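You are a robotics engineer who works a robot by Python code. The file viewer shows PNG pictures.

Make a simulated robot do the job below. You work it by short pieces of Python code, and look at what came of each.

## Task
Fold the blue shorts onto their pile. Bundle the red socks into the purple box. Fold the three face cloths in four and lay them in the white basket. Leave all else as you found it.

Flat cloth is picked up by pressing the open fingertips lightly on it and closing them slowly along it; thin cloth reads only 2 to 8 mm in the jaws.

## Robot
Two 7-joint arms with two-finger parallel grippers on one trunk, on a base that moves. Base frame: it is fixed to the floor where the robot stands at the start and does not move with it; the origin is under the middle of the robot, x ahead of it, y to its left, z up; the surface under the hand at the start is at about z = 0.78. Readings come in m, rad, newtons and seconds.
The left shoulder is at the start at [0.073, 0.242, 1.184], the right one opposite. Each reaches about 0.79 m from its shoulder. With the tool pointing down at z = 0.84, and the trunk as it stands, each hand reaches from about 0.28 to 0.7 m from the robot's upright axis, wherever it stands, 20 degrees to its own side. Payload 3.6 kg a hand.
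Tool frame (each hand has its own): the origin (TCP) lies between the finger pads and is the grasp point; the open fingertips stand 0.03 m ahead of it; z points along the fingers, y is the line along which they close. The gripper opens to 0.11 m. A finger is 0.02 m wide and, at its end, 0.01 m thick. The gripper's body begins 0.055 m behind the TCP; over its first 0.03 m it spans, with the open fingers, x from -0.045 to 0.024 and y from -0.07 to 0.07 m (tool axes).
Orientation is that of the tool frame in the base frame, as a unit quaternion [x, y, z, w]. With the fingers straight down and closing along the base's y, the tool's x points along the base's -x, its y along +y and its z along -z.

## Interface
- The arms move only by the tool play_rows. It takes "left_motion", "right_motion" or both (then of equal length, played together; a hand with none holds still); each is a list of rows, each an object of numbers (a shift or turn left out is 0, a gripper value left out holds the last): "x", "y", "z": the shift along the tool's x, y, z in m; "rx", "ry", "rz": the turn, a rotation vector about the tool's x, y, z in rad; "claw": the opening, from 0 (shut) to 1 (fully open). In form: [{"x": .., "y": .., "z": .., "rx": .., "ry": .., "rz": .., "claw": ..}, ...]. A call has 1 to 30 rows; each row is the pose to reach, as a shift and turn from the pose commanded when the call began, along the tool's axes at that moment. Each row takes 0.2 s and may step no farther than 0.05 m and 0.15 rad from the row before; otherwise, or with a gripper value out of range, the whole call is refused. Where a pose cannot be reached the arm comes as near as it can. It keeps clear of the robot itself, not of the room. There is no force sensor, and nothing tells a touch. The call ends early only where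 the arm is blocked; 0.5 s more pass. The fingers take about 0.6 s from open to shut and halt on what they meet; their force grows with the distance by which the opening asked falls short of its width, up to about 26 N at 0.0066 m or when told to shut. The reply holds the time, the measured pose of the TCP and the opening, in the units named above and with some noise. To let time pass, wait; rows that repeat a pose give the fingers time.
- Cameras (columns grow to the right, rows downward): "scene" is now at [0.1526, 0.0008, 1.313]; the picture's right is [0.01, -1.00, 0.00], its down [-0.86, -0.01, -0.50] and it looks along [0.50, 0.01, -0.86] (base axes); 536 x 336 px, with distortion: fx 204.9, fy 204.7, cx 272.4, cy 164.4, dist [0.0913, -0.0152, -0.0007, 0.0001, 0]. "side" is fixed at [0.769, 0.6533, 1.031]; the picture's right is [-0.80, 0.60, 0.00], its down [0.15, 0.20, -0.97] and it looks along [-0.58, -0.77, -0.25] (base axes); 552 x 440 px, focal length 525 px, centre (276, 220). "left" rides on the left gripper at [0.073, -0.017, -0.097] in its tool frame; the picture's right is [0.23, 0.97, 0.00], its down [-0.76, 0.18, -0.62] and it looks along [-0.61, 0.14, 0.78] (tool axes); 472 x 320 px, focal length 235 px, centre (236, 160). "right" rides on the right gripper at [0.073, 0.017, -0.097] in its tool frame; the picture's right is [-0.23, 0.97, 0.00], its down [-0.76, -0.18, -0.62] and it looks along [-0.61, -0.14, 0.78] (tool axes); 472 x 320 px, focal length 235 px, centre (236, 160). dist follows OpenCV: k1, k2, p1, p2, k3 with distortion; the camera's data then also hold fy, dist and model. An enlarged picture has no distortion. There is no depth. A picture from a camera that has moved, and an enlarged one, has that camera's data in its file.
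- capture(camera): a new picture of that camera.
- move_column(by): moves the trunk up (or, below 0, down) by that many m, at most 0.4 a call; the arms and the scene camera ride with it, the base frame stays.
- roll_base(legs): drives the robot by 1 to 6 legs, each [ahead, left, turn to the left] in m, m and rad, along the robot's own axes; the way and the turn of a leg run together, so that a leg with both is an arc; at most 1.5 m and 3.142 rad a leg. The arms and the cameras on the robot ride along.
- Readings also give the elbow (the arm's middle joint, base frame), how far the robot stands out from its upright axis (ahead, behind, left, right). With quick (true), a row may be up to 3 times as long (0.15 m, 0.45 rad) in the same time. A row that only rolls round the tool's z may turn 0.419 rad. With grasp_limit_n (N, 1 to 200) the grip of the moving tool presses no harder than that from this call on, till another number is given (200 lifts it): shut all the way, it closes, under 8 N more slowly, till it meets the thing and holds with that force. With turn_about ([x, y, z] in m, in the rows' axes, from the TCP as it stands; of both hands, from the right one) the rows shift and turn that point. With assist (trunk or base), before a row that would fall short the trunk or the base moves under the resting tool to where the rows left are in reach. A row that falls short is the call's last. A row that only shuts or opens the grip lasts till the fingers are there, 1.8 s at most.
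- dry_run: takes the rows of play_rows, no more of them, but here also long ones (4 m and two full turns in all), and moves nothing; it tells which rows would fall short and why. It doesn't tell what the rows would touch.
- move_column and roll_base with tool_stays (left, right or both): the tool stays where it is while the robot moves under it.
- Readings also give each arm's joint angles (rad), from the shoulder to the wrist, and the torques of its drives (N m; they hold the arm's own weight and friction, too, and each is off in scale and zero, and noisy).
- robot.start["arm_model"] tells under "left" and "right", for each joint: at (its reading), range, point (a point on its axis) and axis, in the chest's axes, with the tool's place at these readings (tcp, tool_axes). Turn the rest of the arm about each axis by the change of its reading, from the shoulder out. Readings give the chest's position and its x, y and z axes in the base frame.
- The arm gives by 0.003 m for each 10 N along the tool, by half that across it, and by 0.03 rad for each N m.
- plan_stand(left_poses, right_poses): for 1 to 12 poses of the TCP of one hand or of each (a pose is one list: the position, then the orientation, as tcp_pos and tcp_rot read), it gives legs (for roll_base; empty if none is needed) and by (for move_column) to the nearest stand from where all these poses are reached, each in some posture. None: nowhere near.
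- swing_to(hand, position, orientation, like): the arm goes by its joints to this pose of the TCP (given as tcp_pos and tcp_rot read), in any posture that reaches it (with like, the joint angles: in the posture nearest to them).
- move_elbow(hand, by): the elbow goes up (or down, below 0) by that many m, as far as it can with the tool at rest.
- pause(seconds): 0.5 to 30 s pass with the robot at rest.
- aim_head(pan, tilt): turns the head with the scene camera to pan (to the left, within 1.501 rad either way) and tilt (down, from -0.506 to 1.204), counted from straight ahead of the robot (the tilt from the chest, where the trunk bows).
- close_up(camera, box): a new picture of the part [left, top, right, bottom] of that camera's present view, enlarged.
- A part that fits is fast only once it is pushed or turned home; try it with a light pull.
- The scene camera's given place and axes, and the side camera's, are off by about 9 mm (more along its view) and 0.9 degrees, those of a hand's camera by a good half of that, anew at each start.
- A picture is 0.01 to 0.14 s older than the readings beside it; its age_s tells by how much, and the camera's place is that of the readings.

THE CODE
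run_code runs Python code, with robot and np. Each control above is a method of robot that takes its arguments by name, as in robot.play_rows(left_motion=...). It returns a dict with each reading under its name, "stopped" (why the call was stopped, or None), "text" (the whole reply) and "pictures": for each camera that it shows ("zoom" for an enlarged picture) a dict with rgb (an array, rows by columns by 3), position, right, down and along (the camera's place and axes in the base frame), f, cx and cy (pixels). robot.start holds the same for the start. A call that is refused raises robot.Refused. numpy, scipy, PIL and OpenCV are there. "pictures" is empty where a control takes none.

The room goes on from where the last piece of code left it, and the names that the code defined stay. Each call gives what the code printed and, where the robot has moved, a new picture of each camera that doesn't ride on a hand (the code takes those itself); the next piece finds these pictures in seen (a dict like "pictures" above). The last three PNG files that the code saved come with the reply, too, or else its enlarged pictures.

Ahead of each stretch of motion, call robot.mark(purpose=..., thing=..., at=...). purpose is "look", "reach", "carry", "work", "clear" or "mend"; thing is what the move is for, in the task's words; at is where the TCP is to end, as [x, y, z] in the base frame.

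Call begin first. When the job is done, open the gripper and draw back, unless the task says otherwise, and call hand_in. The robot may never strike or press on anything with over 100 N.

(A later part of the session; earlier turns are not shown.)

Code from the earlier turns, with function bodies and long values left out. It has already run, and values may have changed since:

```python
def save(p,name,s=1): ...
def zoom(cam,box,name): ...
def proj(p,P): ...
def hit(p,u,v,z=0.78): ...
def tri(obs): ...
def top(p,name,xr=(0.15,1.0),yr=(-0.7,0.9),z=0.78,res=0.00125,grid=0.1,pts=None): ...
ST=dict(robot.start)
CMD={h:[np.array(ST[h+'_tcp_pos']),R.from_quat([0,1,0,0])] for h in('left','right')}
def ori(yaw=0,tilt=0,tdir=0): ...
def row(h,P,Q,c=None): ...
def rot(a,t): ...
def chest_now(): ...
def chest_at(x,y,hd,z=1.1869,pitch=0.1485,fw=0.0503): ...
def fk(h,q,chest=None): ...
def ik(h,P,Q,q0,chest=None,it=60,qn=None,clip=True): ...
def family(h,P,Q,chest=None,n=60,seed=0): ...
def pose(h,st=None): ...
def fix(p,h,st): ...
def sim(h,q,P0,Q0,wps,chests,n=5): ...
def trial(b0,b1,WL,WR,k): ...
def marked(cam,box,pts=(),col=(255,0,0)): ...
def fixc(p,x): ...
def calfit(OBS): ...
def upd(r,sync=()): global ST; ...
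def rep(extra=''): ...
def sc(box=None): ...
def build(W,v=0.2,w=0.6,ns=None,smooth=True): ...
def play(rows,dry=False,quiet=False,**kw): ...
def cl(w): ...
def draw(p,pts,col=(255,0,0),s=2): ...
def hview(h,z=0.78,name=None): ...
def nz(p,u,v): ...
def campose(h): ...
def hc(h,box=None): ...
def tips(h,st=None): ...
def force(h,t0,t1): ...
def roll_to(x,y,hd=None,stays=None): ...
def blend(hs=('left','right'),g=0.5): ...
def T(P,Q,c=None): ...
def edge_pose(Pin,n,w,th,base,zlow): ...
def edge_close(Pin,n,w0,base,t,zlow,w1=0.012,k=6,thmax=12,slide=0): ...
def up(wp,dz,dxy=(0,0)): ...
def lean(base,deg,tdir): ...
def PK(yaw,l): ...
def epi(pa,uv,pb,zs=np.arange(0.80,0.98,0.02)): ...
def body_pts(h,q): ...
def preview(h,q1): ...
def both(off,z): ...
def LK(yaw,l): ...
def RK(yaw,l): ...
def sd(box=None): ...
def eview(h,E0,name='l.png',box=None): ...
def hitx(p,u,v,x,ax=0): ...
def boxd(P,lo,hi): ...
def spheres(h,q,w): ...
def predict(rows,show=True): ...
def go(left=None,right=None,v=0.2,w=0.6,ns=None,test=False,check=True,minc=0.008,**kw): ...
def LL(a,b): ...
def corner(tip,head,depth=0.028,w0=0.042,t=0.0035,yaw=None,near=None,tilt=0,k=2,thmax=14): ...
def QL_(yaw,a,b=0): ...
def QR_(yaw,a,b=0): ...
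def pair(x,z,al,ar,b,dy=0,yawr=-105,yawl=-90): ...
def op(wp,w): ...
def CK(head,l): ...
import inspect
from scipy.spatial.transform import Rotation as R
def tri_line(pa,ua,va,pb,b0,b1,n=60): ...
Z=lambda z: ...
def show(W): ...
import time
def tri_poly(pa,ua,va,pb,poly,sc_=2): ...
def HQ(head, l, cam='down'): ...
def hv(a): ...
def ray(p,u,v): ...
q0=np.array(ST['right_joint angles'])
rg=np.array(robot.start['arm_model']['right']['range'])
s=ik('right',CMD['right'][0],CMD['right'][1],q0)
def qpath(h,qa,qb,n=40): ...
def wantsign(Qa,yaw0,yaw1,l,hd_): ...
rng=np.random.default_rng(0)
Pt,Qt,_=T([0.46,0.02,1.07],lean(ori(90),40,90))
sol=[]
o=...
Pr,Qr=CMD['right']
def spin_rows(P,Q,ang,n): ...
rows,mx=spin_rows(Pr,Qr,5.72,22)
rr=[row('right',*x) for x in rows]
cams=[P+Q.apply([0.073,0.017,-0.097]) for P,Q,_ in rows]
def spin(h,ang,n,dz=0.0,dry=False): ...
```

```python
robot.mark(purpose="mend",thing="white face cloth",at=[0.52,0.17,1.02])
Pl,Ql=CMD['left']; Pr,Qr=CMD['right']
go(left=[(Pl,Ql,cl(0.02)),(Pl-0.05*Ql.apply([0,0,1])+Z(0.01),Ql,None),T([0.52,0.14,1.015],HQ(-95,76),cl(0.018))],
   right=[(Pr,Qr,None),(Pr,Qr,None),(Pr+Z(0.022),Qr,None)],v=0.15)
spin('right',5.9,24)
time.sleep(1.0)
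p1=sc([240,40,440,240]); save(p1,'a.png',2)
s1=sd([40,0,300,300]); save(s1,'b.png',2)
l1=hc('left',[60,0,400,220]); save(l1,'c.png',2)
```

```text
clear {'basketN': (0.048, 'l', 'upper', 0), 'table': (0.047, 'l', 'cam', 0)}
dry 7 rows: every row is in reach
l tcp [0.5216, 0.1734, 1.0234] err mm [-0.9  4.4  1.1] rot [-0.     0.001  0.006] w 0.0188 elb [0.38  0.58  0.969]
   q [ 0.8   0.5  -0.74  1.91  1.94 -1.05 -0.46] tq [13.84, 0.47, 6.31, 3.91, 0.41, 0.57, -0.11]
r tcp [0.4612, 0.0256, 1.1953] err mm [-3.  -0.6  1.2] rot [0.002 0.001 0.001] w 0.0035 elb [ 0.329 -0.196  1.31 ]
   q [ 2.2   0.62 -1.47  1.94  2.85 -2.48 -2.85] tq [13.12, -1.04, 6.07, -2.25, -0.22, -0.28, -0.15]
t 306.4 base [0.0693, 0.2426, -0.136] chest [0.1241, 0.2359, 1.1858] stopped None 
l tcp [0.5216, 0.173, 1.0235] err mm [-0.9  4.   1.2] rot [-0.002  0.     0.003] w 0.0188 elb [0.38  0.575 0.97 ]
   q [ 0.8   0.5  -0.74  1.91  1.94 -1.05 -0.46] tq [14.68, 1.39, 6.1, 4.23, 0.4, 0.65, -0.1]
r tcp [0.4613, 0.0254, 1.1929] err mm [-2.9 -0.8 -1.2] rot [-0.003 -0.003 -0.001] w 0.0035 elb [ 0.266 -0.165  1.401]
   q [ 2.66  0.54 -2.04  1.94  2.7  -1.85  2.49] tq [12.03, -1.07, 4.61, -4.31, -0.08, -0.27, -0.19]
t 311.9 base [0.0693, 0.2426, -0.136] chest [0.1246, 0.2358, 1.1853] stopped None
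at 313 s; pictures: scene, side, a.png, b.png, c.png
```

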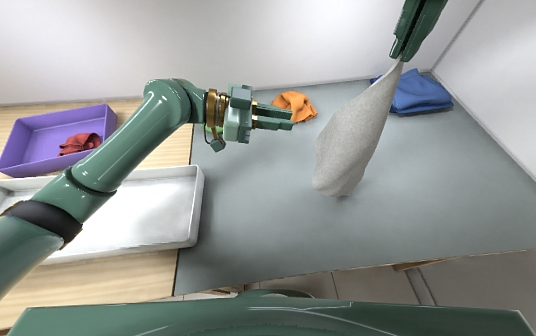

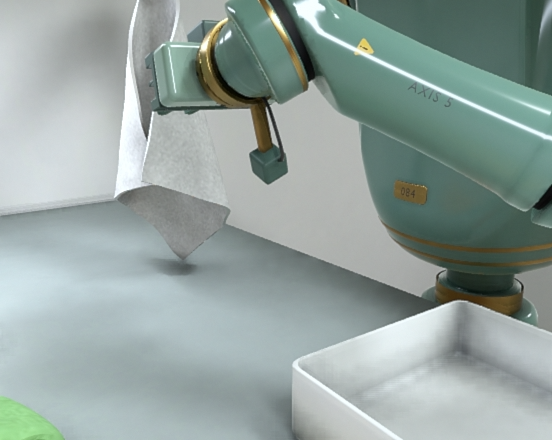

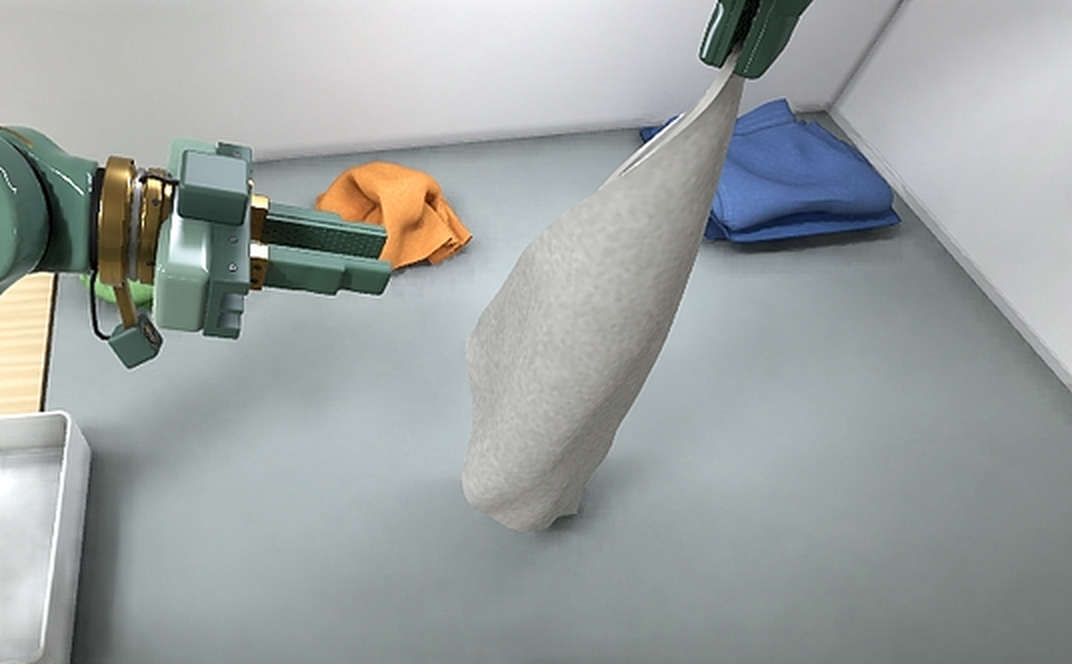

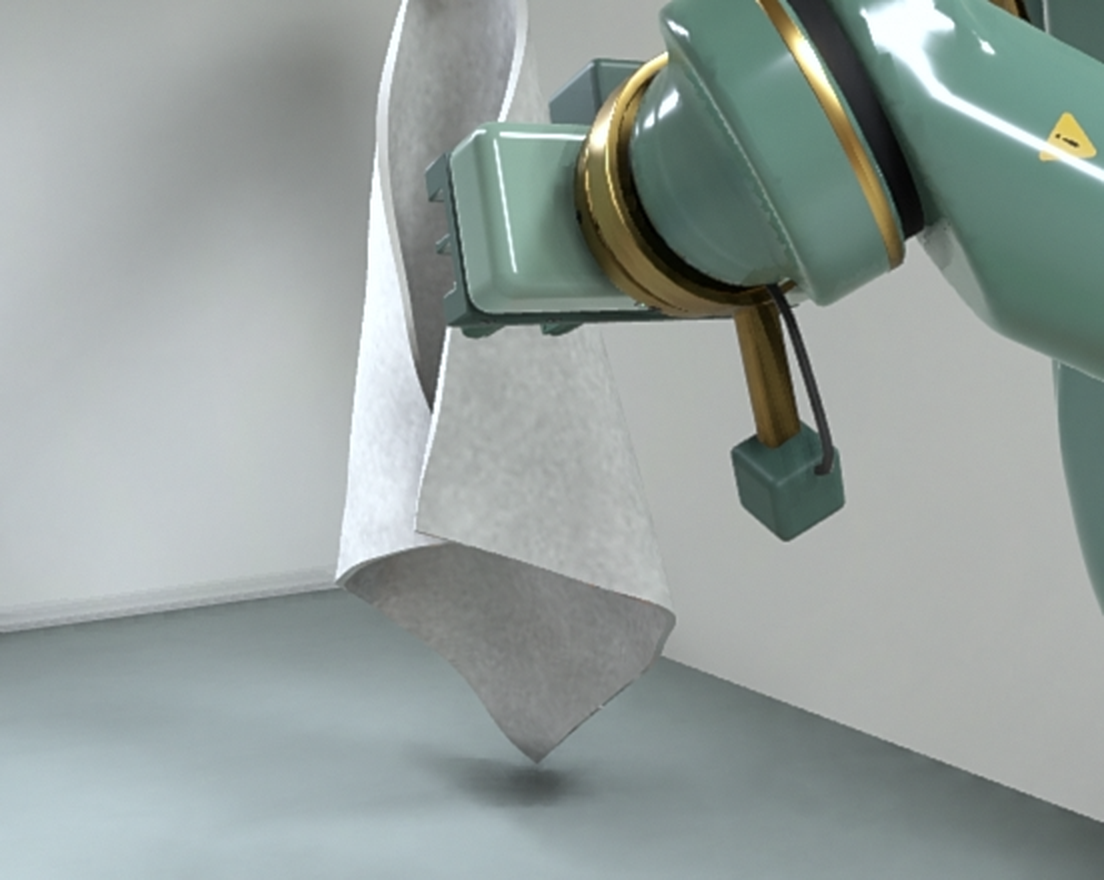

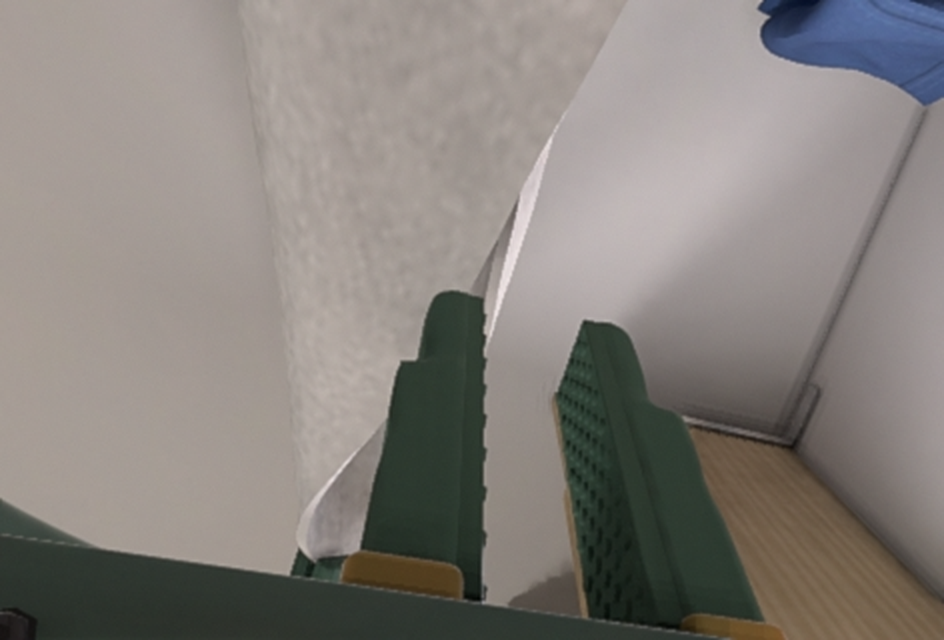

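```python
Pr,Qr=CMD['right']
go(right=[(Pr-Z(0.026),Qr,None)],v=0.08)
time.sleep(2.5)
r1=hc('right',[100,0,380,200]); save(r1,'a.png',2)
s1=sd([60,0,240,220]); save(s1,'b.png',2)
l1=hc('left',[120,0,360,180]); save(l1,'c.png',2)
```

```text
clear {}
dry 2 rows: every row is in reach
l tcp [0.5215, 0.1732, 1.0237] err mm [-1.   4.2  1.4] rot [-0.002  0.     0.003] w 0.0188 elb [0.38  0.575 0.97 ]
   q [ 0.8   0.5  -0.74  1.91  1.94 -1.05 -0.46] tq [13.84, 1.52, 7.0, 4.18, 0.4, 0.73, -0.17]
r tcp [0.4609, 0.0254, 1.1656] err mm [-3.3 -0.8 -2.5] rot [-0.004  0.     0.004] w 0.0035 elb [ 0.274 -0.174  1.393]
   q [ 2.62  0.55 -2.05  2.    2.62 -1.78  2.51] tq [11.83, -0.44, 4.8, -3.72, -0.22, -0.18, -0.23]
t 314.3 base [0.0693, 0.2426, -0.136] chest [0.1243, 0.2359, 1.1853] stopped None
at 316 s; pictures: scene, side, a.png, b.png, c.png
```

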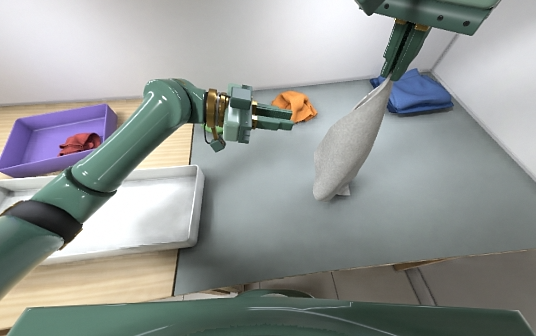

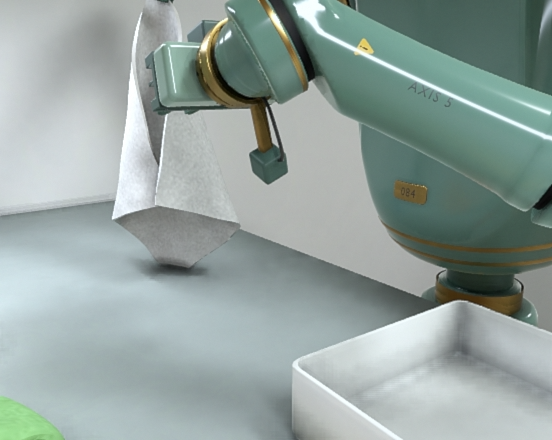

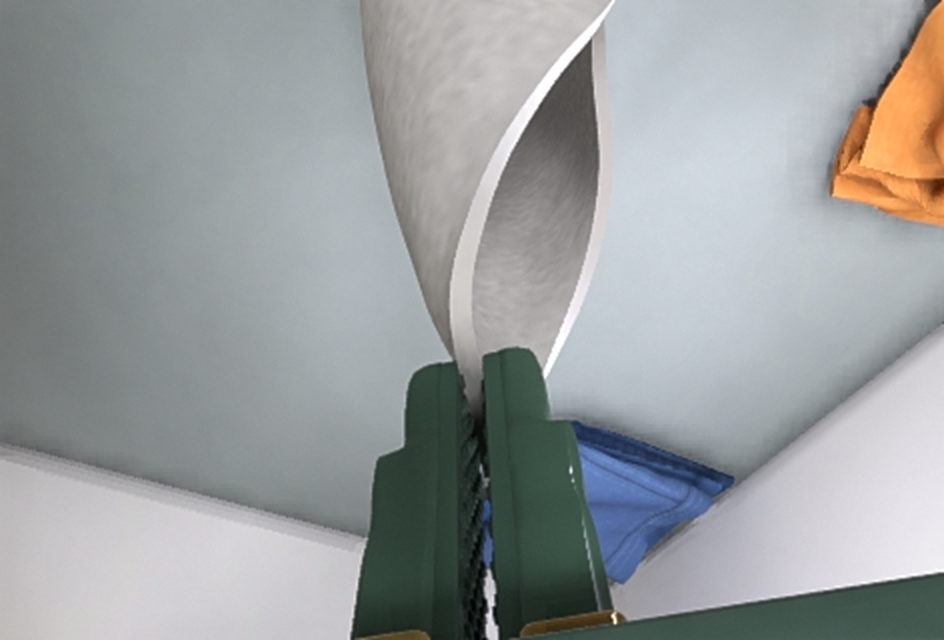

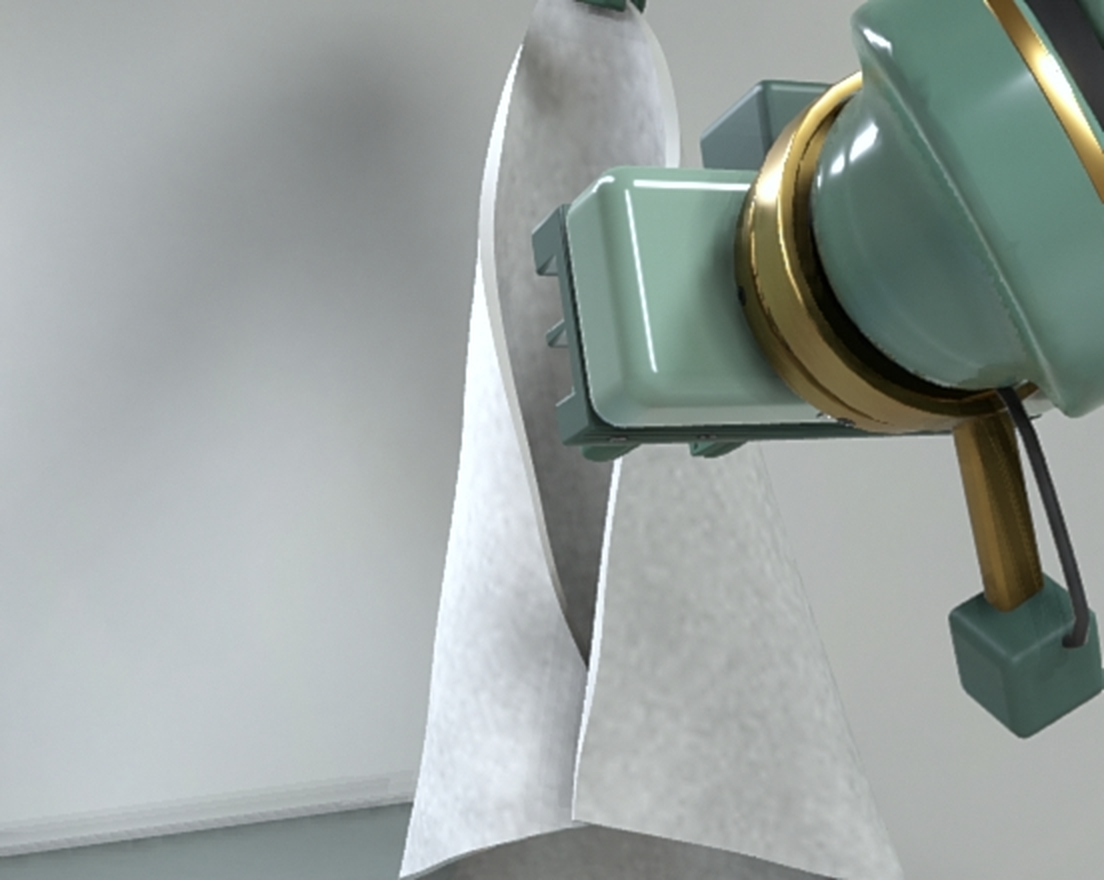

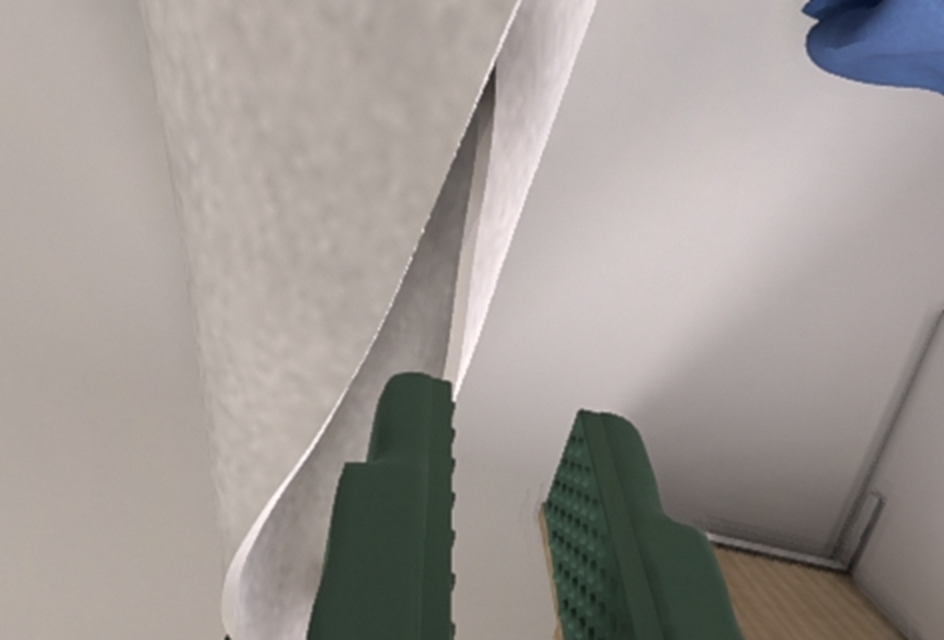

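```python
E1r=[(548,372),(575,305),(597,230),(604,170),(602,100),(598,40)]
for uv in [(486,200),(490,280),(505,360),(523,440),(541,520),(560,590),(584,660)]:
    print('e1',uv,tri_poly(s1,*uv,r1,E1r))
for uv in [(455,350),(465,250),(478,170),(490,100)]:
    print('e1L',uv,tri_poly(l1,*uv,r1,E1r))
for uv in [(614,480),(603,580),(590,680),(575,818)]:
    print('e3',uv,tri_poly(s1,*uv,l1,[(300,460),(375,340),(425,230),(470,120),(520,0),(600,-170)]))
s2=sd([100,170,260,280]); save(s2,'a.png',2)
```

```text
Traceback (most recent call last):
  File "code140", line 3, in <module>
    print('e1',uv,tri_poly(s1,*uv,r1,E1r))
                  ~~~~~~~~^^^^^^^^^^^^^^^
  File "code128", line 6, in tri_poly
    P,e=tri([(pa,ua/sc_,va/sc_),(pb,u,v)])
        ~~~^^^^^^^^^^^^^^^^^^^^^^^^^^^^^^^
  File "code3", line 27, in tri
    d=ray(p,u,v);M=np.eye(3)-np.outer(d,d);A+=M;b+=M@p['position']
                   ~~~~~~~~~^~~~~~~~~~~~~~
ValueError: operands could not be broadcast together with shapes (3,3) (6,6)
at 316 s; pictures: none, as the robot has not moved
```

```python
import cv2
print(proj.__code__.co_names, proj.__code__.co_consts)
pf=sc(); print([k for k in pf.keys()])
def ray(p,u,v):
    fx=p['f']; fy=p.get('fy',fx) or fx
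    if p.get('dist') is not None:
        K=np.array([[fx,0,p['cx']],[0,fy,p['cy']],[0,0,1.]])
        x,y=cv2.undistortPointsIter(np.array([[[u,v]]],float),K,np.array(p['dist'],float),None,None,(3,100,1e-9))[0,0]
    else: x,y=(u-p['cx'])/fx,(v-p['cy'])/fy
    d=np.array(p['along'])+np.array(p['right'])*x+np.array(p['down'])*y
    return d/np.linalg.norm(d)
print(proj(pf,hit(pf,100,250,0.8)), proj(s1,hit(s1,100,400,0.8)))
E1r=[(548,372),(575,305),(597,230),(604,170),(602,100),(598,40)]
for uv in [(486,200),(490,280),(505,360),(523,440),(541,520),(560,590),(584,660)]:
    print('e1',uv,tri_poly(s1,*uv,r1,E1r))
for uv in [(455,350),(465,250),(478,170),(490,100)]:
    print('e1L',uv,tri_poly(l1,*uv,r1,E1r))
for uv in [(614,480),(603,580),(590,680),(575,818)]:
    print('e3',uv,tri_poly(s1,*uv,l1,[(300,460),(375,340),(425,230),(470,120),(520,0),(600,-170)]))
s2=sd([100,170,260,280]); save(s2,'a.png',2)
```

```text
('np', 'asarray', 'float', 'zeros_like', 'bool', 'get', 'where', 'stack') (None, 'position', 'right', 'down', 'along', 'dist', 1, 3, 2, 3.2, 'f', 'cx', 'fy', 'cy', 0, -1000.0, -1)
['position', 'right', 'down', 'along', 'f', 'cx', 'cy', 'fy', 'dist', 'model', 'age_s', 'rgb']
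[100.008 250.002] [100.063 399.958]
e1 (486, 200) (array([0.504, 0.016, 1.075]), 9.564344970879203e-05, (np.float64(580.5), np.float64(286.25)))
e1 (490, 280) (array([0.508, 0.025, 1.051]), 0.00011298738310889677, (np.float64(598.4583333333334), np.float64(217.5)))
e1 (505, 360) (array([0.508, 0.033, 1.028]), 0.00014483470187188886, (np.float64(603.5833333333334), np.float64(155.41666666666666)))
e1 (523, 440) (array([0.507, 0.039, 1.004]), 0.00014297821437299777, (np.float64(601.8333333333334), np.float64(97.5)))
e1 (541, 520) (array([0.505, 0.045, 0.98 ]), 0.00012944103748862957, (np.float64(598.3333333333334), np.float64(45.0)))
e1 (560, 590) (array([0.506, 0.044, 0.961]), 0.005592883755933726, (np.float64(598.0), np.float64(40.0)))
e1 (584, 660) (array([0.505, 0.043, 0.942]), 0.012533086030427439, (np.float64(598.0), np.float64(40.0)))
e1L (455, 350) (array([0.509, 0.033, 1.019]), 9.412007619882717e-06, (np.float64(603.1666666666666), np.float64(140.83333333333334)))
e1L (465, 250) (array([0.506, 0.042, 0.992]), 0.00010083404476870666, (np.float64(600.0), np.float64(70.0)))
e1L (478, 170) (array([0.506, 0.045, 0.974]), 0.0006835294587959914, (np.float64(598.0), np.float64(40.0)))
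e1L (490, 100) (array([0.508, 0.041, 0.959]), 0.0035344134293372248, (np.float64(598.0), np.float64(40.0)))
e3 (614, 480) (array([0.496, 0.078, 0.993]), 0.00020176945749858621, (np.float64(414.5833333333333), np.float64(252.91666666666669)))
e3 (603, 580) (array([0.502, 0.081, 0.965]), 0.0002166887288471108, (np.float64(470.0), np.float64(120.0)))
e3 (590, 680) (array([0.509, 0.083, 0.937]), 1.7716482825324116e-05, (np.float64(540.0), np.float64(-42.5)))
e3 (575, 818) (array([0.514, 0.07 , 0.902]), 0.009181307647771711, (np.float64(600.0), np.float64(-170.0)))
at 316 s; pictures: a.png
```

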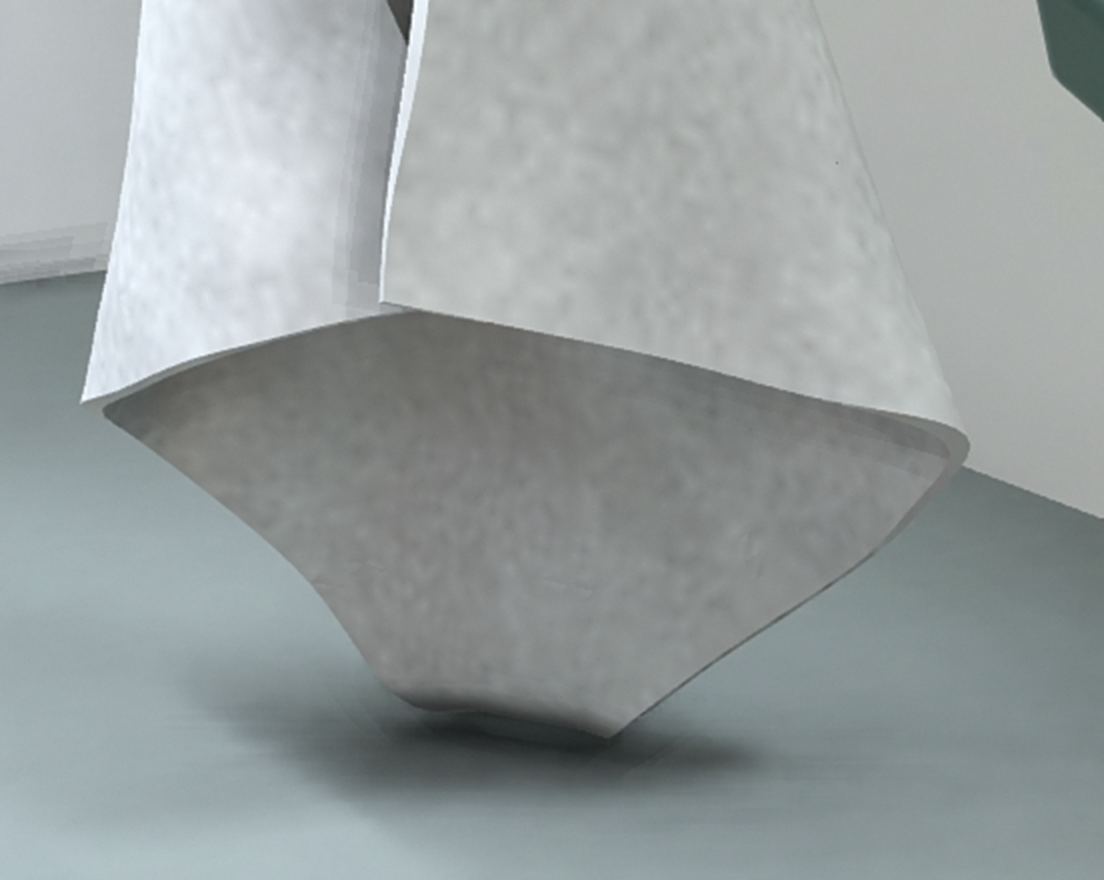

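```python
blend(['left'],0.0)
Qa=HQ(-98,76); d=hv(-98)
e1=np.array([0.510,0.031,1.028])
W=[T(e1-0.05*d+Z(0.006),Qa,cl(0.017)),T(e1+0.024*d-Z(0.005),Qa),
   T([0.509,0.016,0.975],HQ(-92,76)),T([0.509,0.028,0.930],HQ(-84,77))]
go(left=W,v=0.07)
time.sleep(1)
l1=hc('left',[120,20,360,180]); save(l1,'b.png',2)
s1=sd([80,130,260,270]); save(s1,'a.png',2)
```

```text
clear {'basketN': (0.017, 'l', 'upper', 18), 'basketR': (0.045, 'l', 'fore', 18)}
dry 19 rows: every row is in reach
l tcp [0.5061, 0.0602, 0.938] err mm [0.2 3.1 1.3] rot [ 0.002 -0.002  0.002] w 0.0171 elb [0.342 0.488 0.917]
   q [ 0.64  0.2  -0.89  1.73  1.33 -0.75 -0.41] tq [13.92, -3.23, 4.85, 5.73, 0.14, 0.61, -0.07]
r tcp [0.4611, 0.025, 1.1656] err mm [-3.1 -1.2 -2.5] rot [-0.001 -0.003  0.002] w 0.0035 elb [ 0.274 -0.174  1.393]
   q [ 2.62  0.55 -2.05  2.    2.62 -1.78  2.51] tq [12.48, -0.66, 5.21, -3.91, -0.17, -0.23, -0.18]
t 320.7 base [0.0693, 0.2426, -0.136] chest [0.1243, 0.2357, 1.1856] stopped None
at 321 s; pictures: scene, side, b.png, a.png
```

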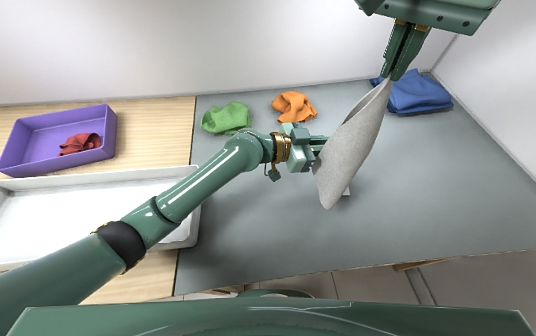

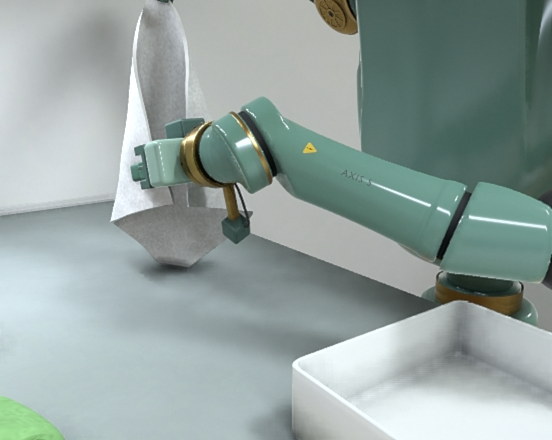

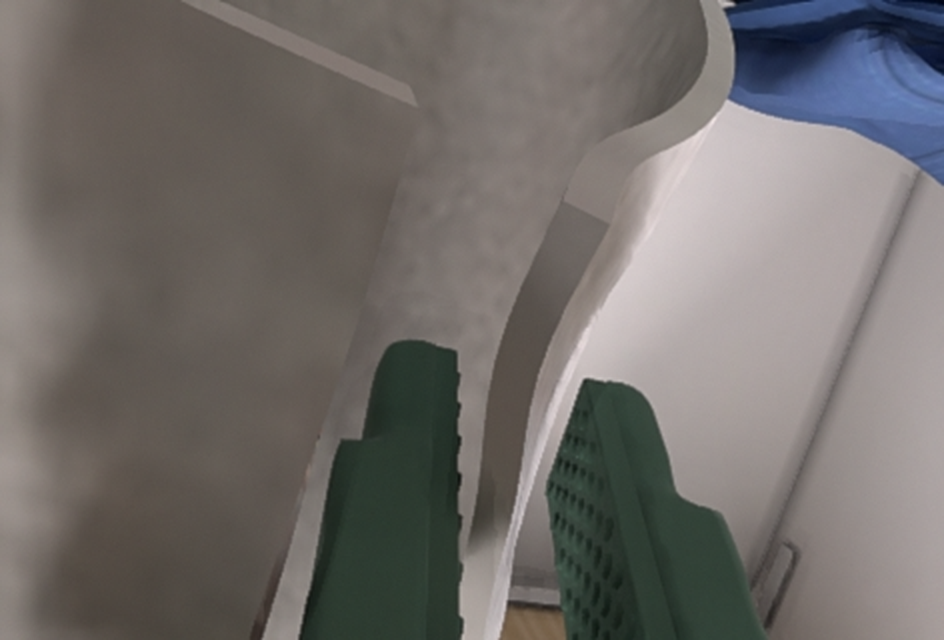

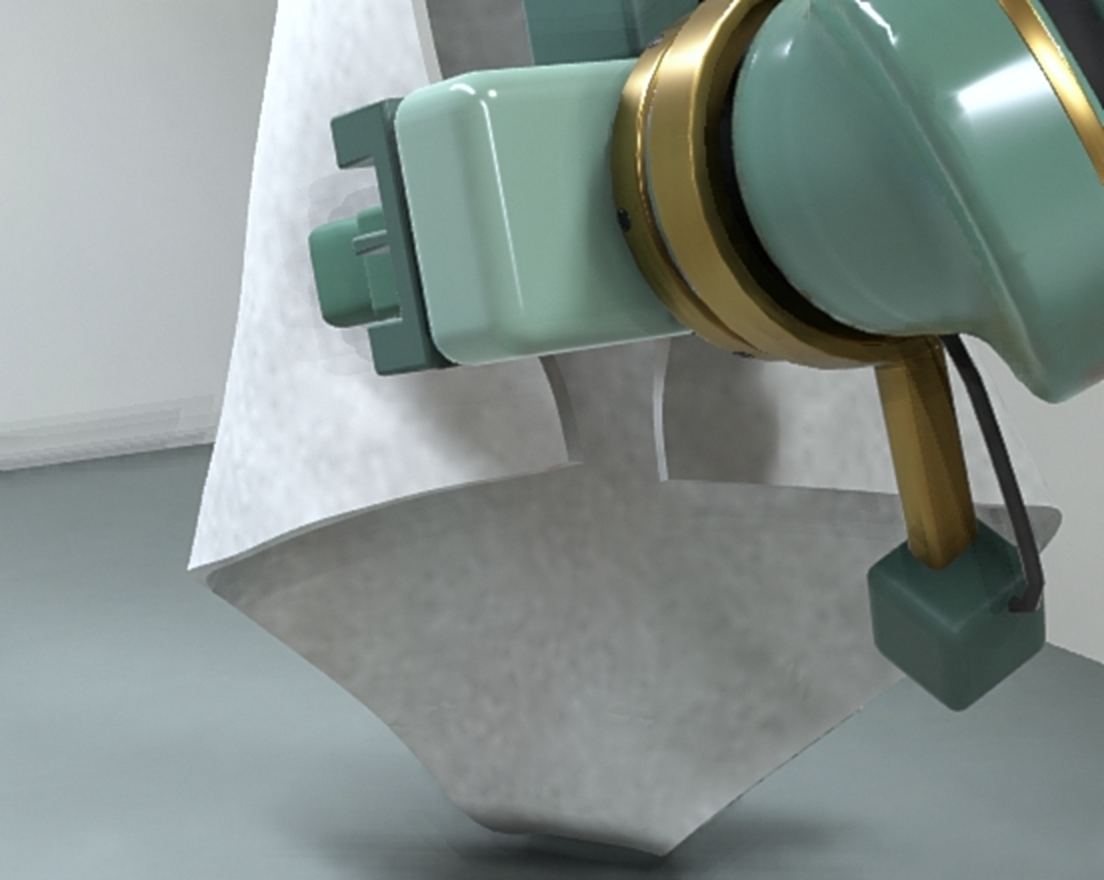

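```python
c1a=tri([(l1,565/2,201/2),(s1,582/2,462/2)]); c1b=tri([(l1,609/2,224/2),(s1,567/2,462/2)]); print(c1a,c1b)
Pl,Ql=np.array(ST['left_tcp_pos']),R.from_quat(ST['left_tcp_rot'])
c=(c1a[0]+c1b[0])/2
print('tool',Ql.inv().apply(c-Pl))
t=l1['f']*2*0.00346/np.hypot(44,23); d=ray(l1,587/2,212/2); P=l1['position']+d*t/(d@l1['along']); print('by thickness',P,Ql.inv().apply(P-Pl))
```

```text
(array([0.493, 0.086, 0.895]), [0.00037349100989277984, 0.0003734910098928091]) (array([0.497, 0.087, 0.896]), [0.00048282656520492843, 0.00048282656520501295])
tool [ 0.048 -0.008 -0.017]
by thickness [0.494 0.091 0.896] [ 0.048 -0.009 -0.021]
at 321 s; pictures: none, as the robot has not moved
```

```python
Pl,Ql=CMD['left']; Pr,Qr=CMD['right']
Pn=Pl+Ql.apply([0.008,-0.004,-0.026])
go(left=[(Pn,Ql,None),(None,None,0.0)],right=[(Pr+Z(0.033),Qr,None),(None,None,None)],v=0.05)
l1=hc('left',[120,20,360,180]); save(l1,'b.png',2)
s1=sd([80,130,260,270]); save(s1,'a.png',2)
```

```text
clear {'basketN': (0.017, 'l', 'upper', 4), 'basketR': (0.047, 'l', 'fore', 0)}
dry 5 rows: every row is in reach
l tcp [0.4978, 0.083, 0.9343] err mm [-1.3 -0.6 -0.5] rot [ 0.002 -0.002  0.006] w 0.0032 elb [0.336 0.51  0.915]
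   q [ 0.61  0.27 -0.88  1.81  1.35 -0.75 -0.41] tq [12.4, -1.47, 5.4, 5.36, 0.24, 0.69, -0.06]
r tcp [0.4628, 0.0263, 1.2005] err mm [-1.4  0.1 -0.6] rot [-0.001 -0.003  0.004] w 0.0035 elb [ 0.261 -0.164  1.405]
   q [ 2.68  0.53 -2.04  1.92  2.72 -1.86  2.48] tq [11.85, -0.77, 5.34, -4.17, -0.16, -0.26, -0.19]
t 322.9 base [0.0693, 0.2426, -0.136] chest [0.1243, 0.2357, 1.1856] stopped None
at 323 s; pictures: scene, side, b.png, a.png
```

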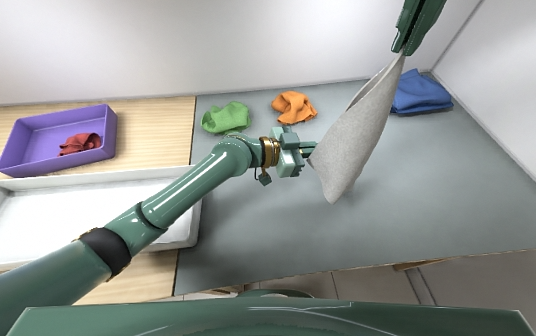

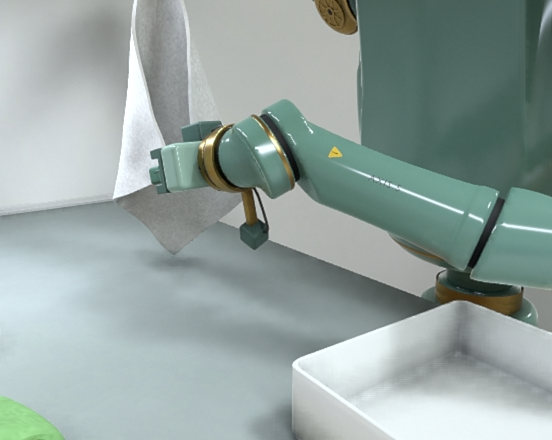

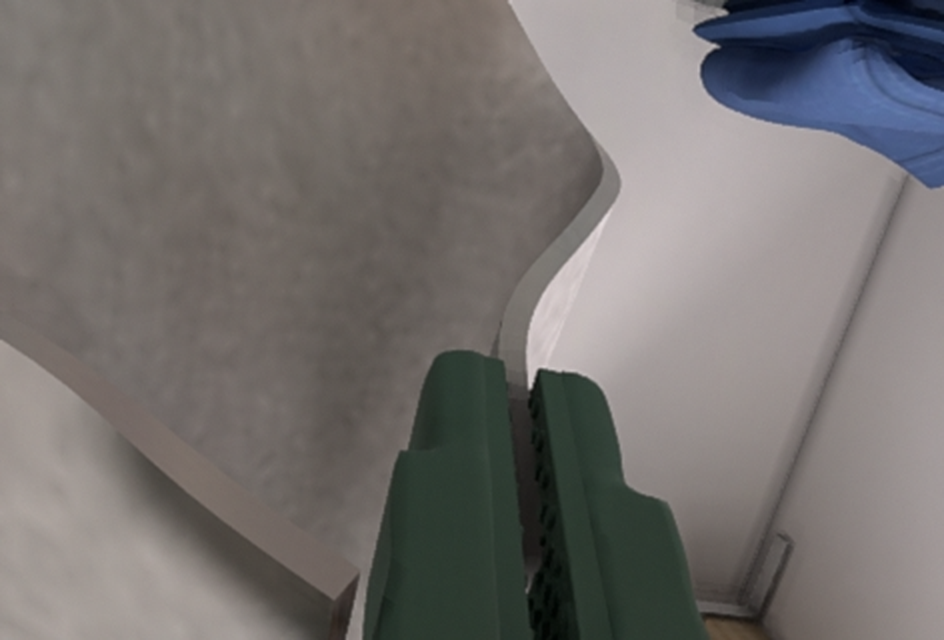

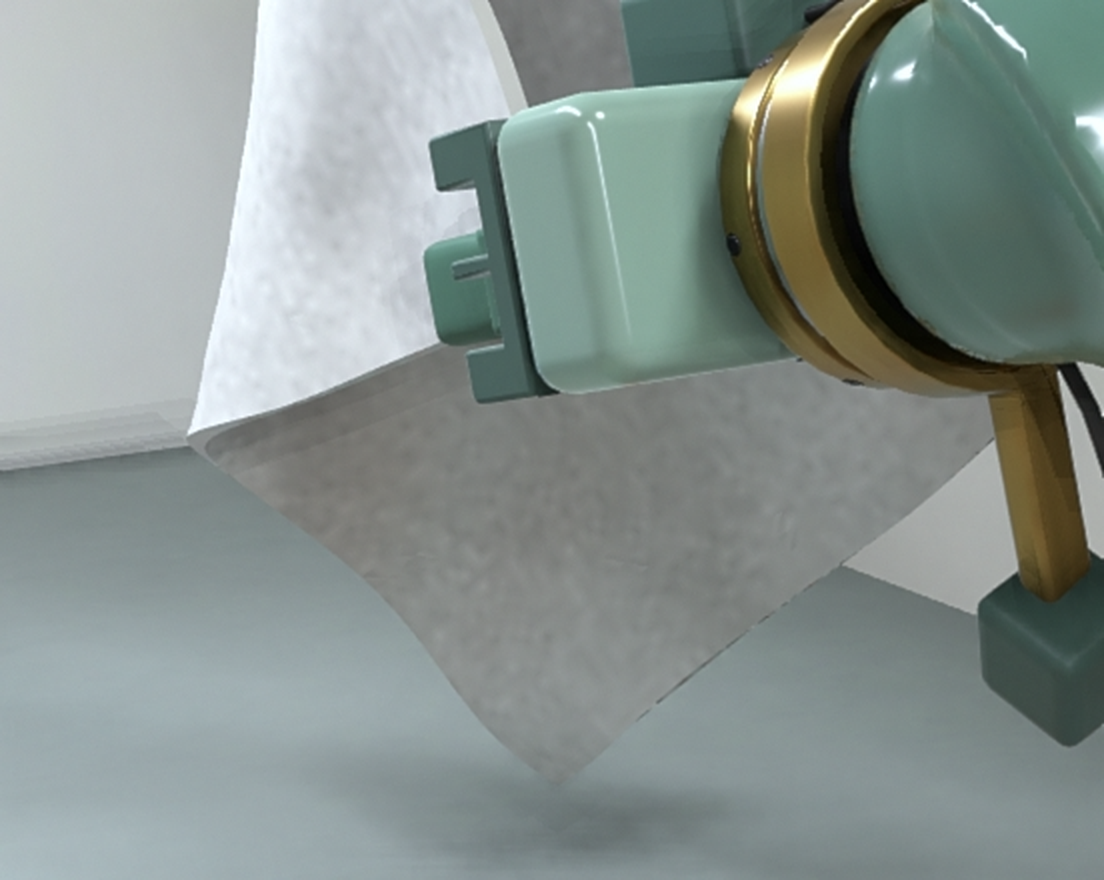

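```python
robot.mark(purpose="work",thing="white face cloth",at=[0.45,0.25,1.11])
WL=[T([0.492,0.13,0.975],HQ(-88,60)),T([0.47,0.20,1.04],HQ(-90,35)),T([0.452,0.251,1.08],HQ(-90,12))]
WR=[T([0.465,0.015,1.16],lean(ori(-362),4,20)),T([0.458,0.013,1.125],lean(ori(-315),22,85)),T([0.452,0.013,1.08],lean(ori(-270),40,90))]
go(left=WL,right=WR,v=0.15,w=0.65)
time.sleep(1.5)
p1=sc([150,60,450,260]); save(p1,'a.png',2)
s1=sd([60,0,460,320]); save(s1,'b.png',2)
```

```text
clear {'basketN': (0.021, 'l', 'upper', 0)}
dry 21 rows: every row is in reach
l tcp [0.4521, 0.2566, 1.111] err mm [ 0.1 -0.6  1.7] rot [ 0.004 -0.001  0.004] w 0.0031 elb [0.466 0.576 1.22 ]
   q [ 1.83  0.56 -1.29  2.12  2.44 -1.96  0.81] tq [14.93, -0.46, 7.97, -1.32, -0.09, -0.03, -0.06]
r tcp [0.4511, -0.0054, 1.1037] err mm [-0.9  0.9  0.7] rot [ 0.004 -0.006  0.001] w 0.0035 elb [ 0.225 -0.299  1.171]
   q [ 1.59  1.14 -1.18  2.03  2.62 -1.6  -0.34] tq [12.31, 1.24, 6.68, -0.19, 0.48, 0.37, -0.2]
t 328.5 base [0.0693, 0.2426, -0.136] chest [0.1245, 0.2355, 1.1851] stopped None
at 331 s; pictures: scene, side, a.png, b.png
```

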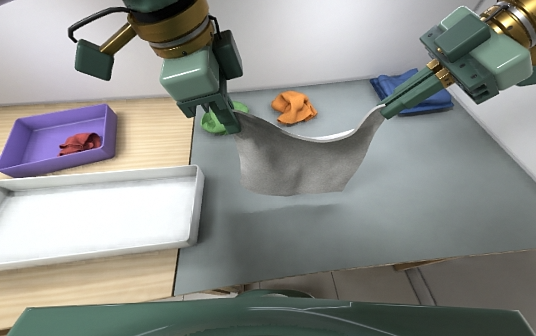

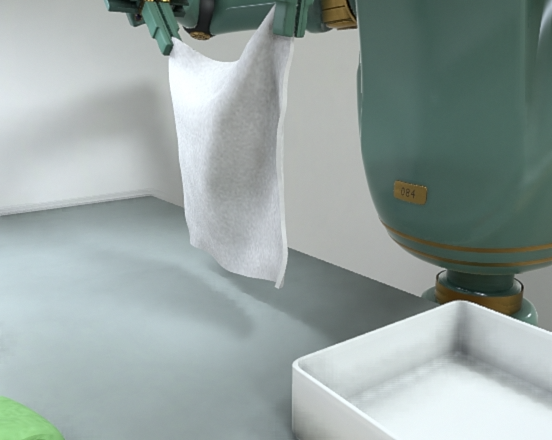

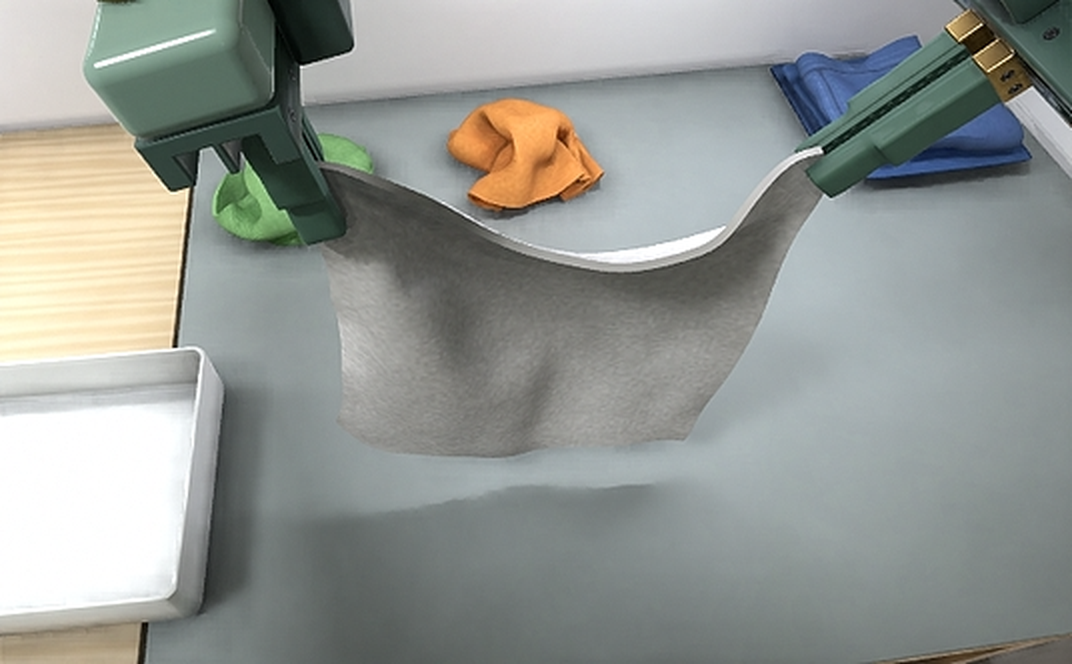

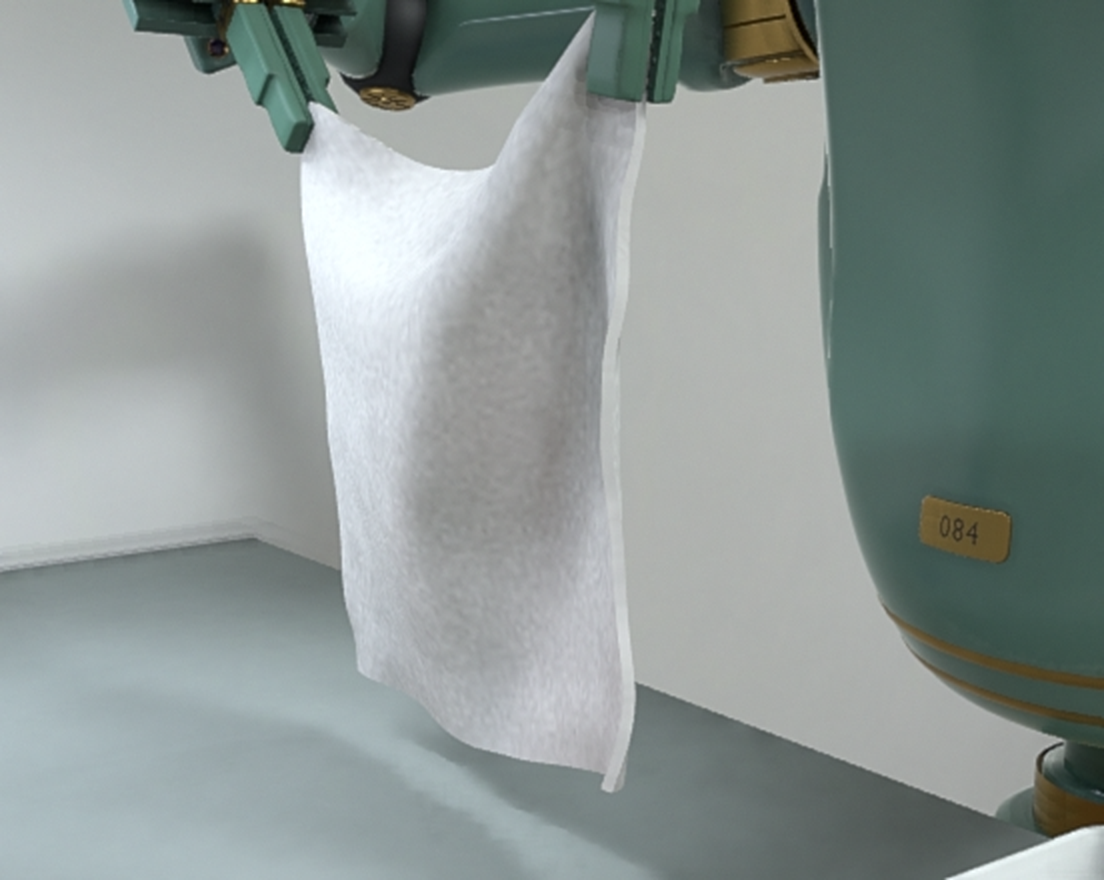

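```python
yl,yr=0.260,0.008
def PAIR(x,z,al,ar,b,yawl=-90,yawr=-270,dl=(0,0,0),dr=(0,0,0)):
    return (T(np.array([x,yl,z])+dl,lean(lean(ori(yawl),al+1e-6,-90),b+1e-6,0)),
            T(np.array([x,yr,z-0.004])+dr,lean(lean(ori(yawr),ar+1e-6,90),b+1e-6,0)))
S=[PAIR(0.415,1.062,14,40,0),PAIR(0.425,1.030,14,40,0),PAIR(0.465,0.995,14,40,0),PAIR(0.525,0.952,14,40,2),PAIR(0.578,0.918,14,40,5)]
go(left=[s[0] for s in S],right=[s[1] for s in S],v=0.10)
p1=sc([220,110,400,250]); save(p1,'a.png',2)
s1=sd([60,100,400,360]); save(s1,'b.png',2)
top(p1,'c.png',xr=(0.34,0.60),yr=(-0.05,0.32),z=0.783,res=0.0004,grid=0.02)
```

```text
clear {'shelf': (0.035, 'l', 'wrist', 13)}
dry 16 rows: every row is in reach
l tcp [0.5745, 0.2688, 0.9498] err mm [-1.   1.5  2.8] rot [ 0.002  0.    -0.002] w 0.0031 elb [0.456 0.577 1.084]
   q [ 1.33  0.56 -1.22  1.81  1.84 -1.83  0.28] tq [16.53, 1.48, 8.21, 2.29, -0.33, 0.14, -0.18]
r tcp [0.5729, -0.0144, 0.9373] err mm [-3.1 -3.1  0.4] rot [ 0.001 -0.002  0.005] w 0.0035 elb [ 0.295 -0.245  1.093]
   q [ 1.27  0.83 -1.21  1.5   2.3  -1.43 -0.84] tq [15.42, 3.08, 6.82, 2.22, 0.51, 0.29, -0.15]
t 335.0 base [0.0693, 0.2426, -0.136] chest [0.1245, 0.2349, 1.1857] stopped None
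at 335 s; pictures: scene, side, a.png, b.png, c.png
```

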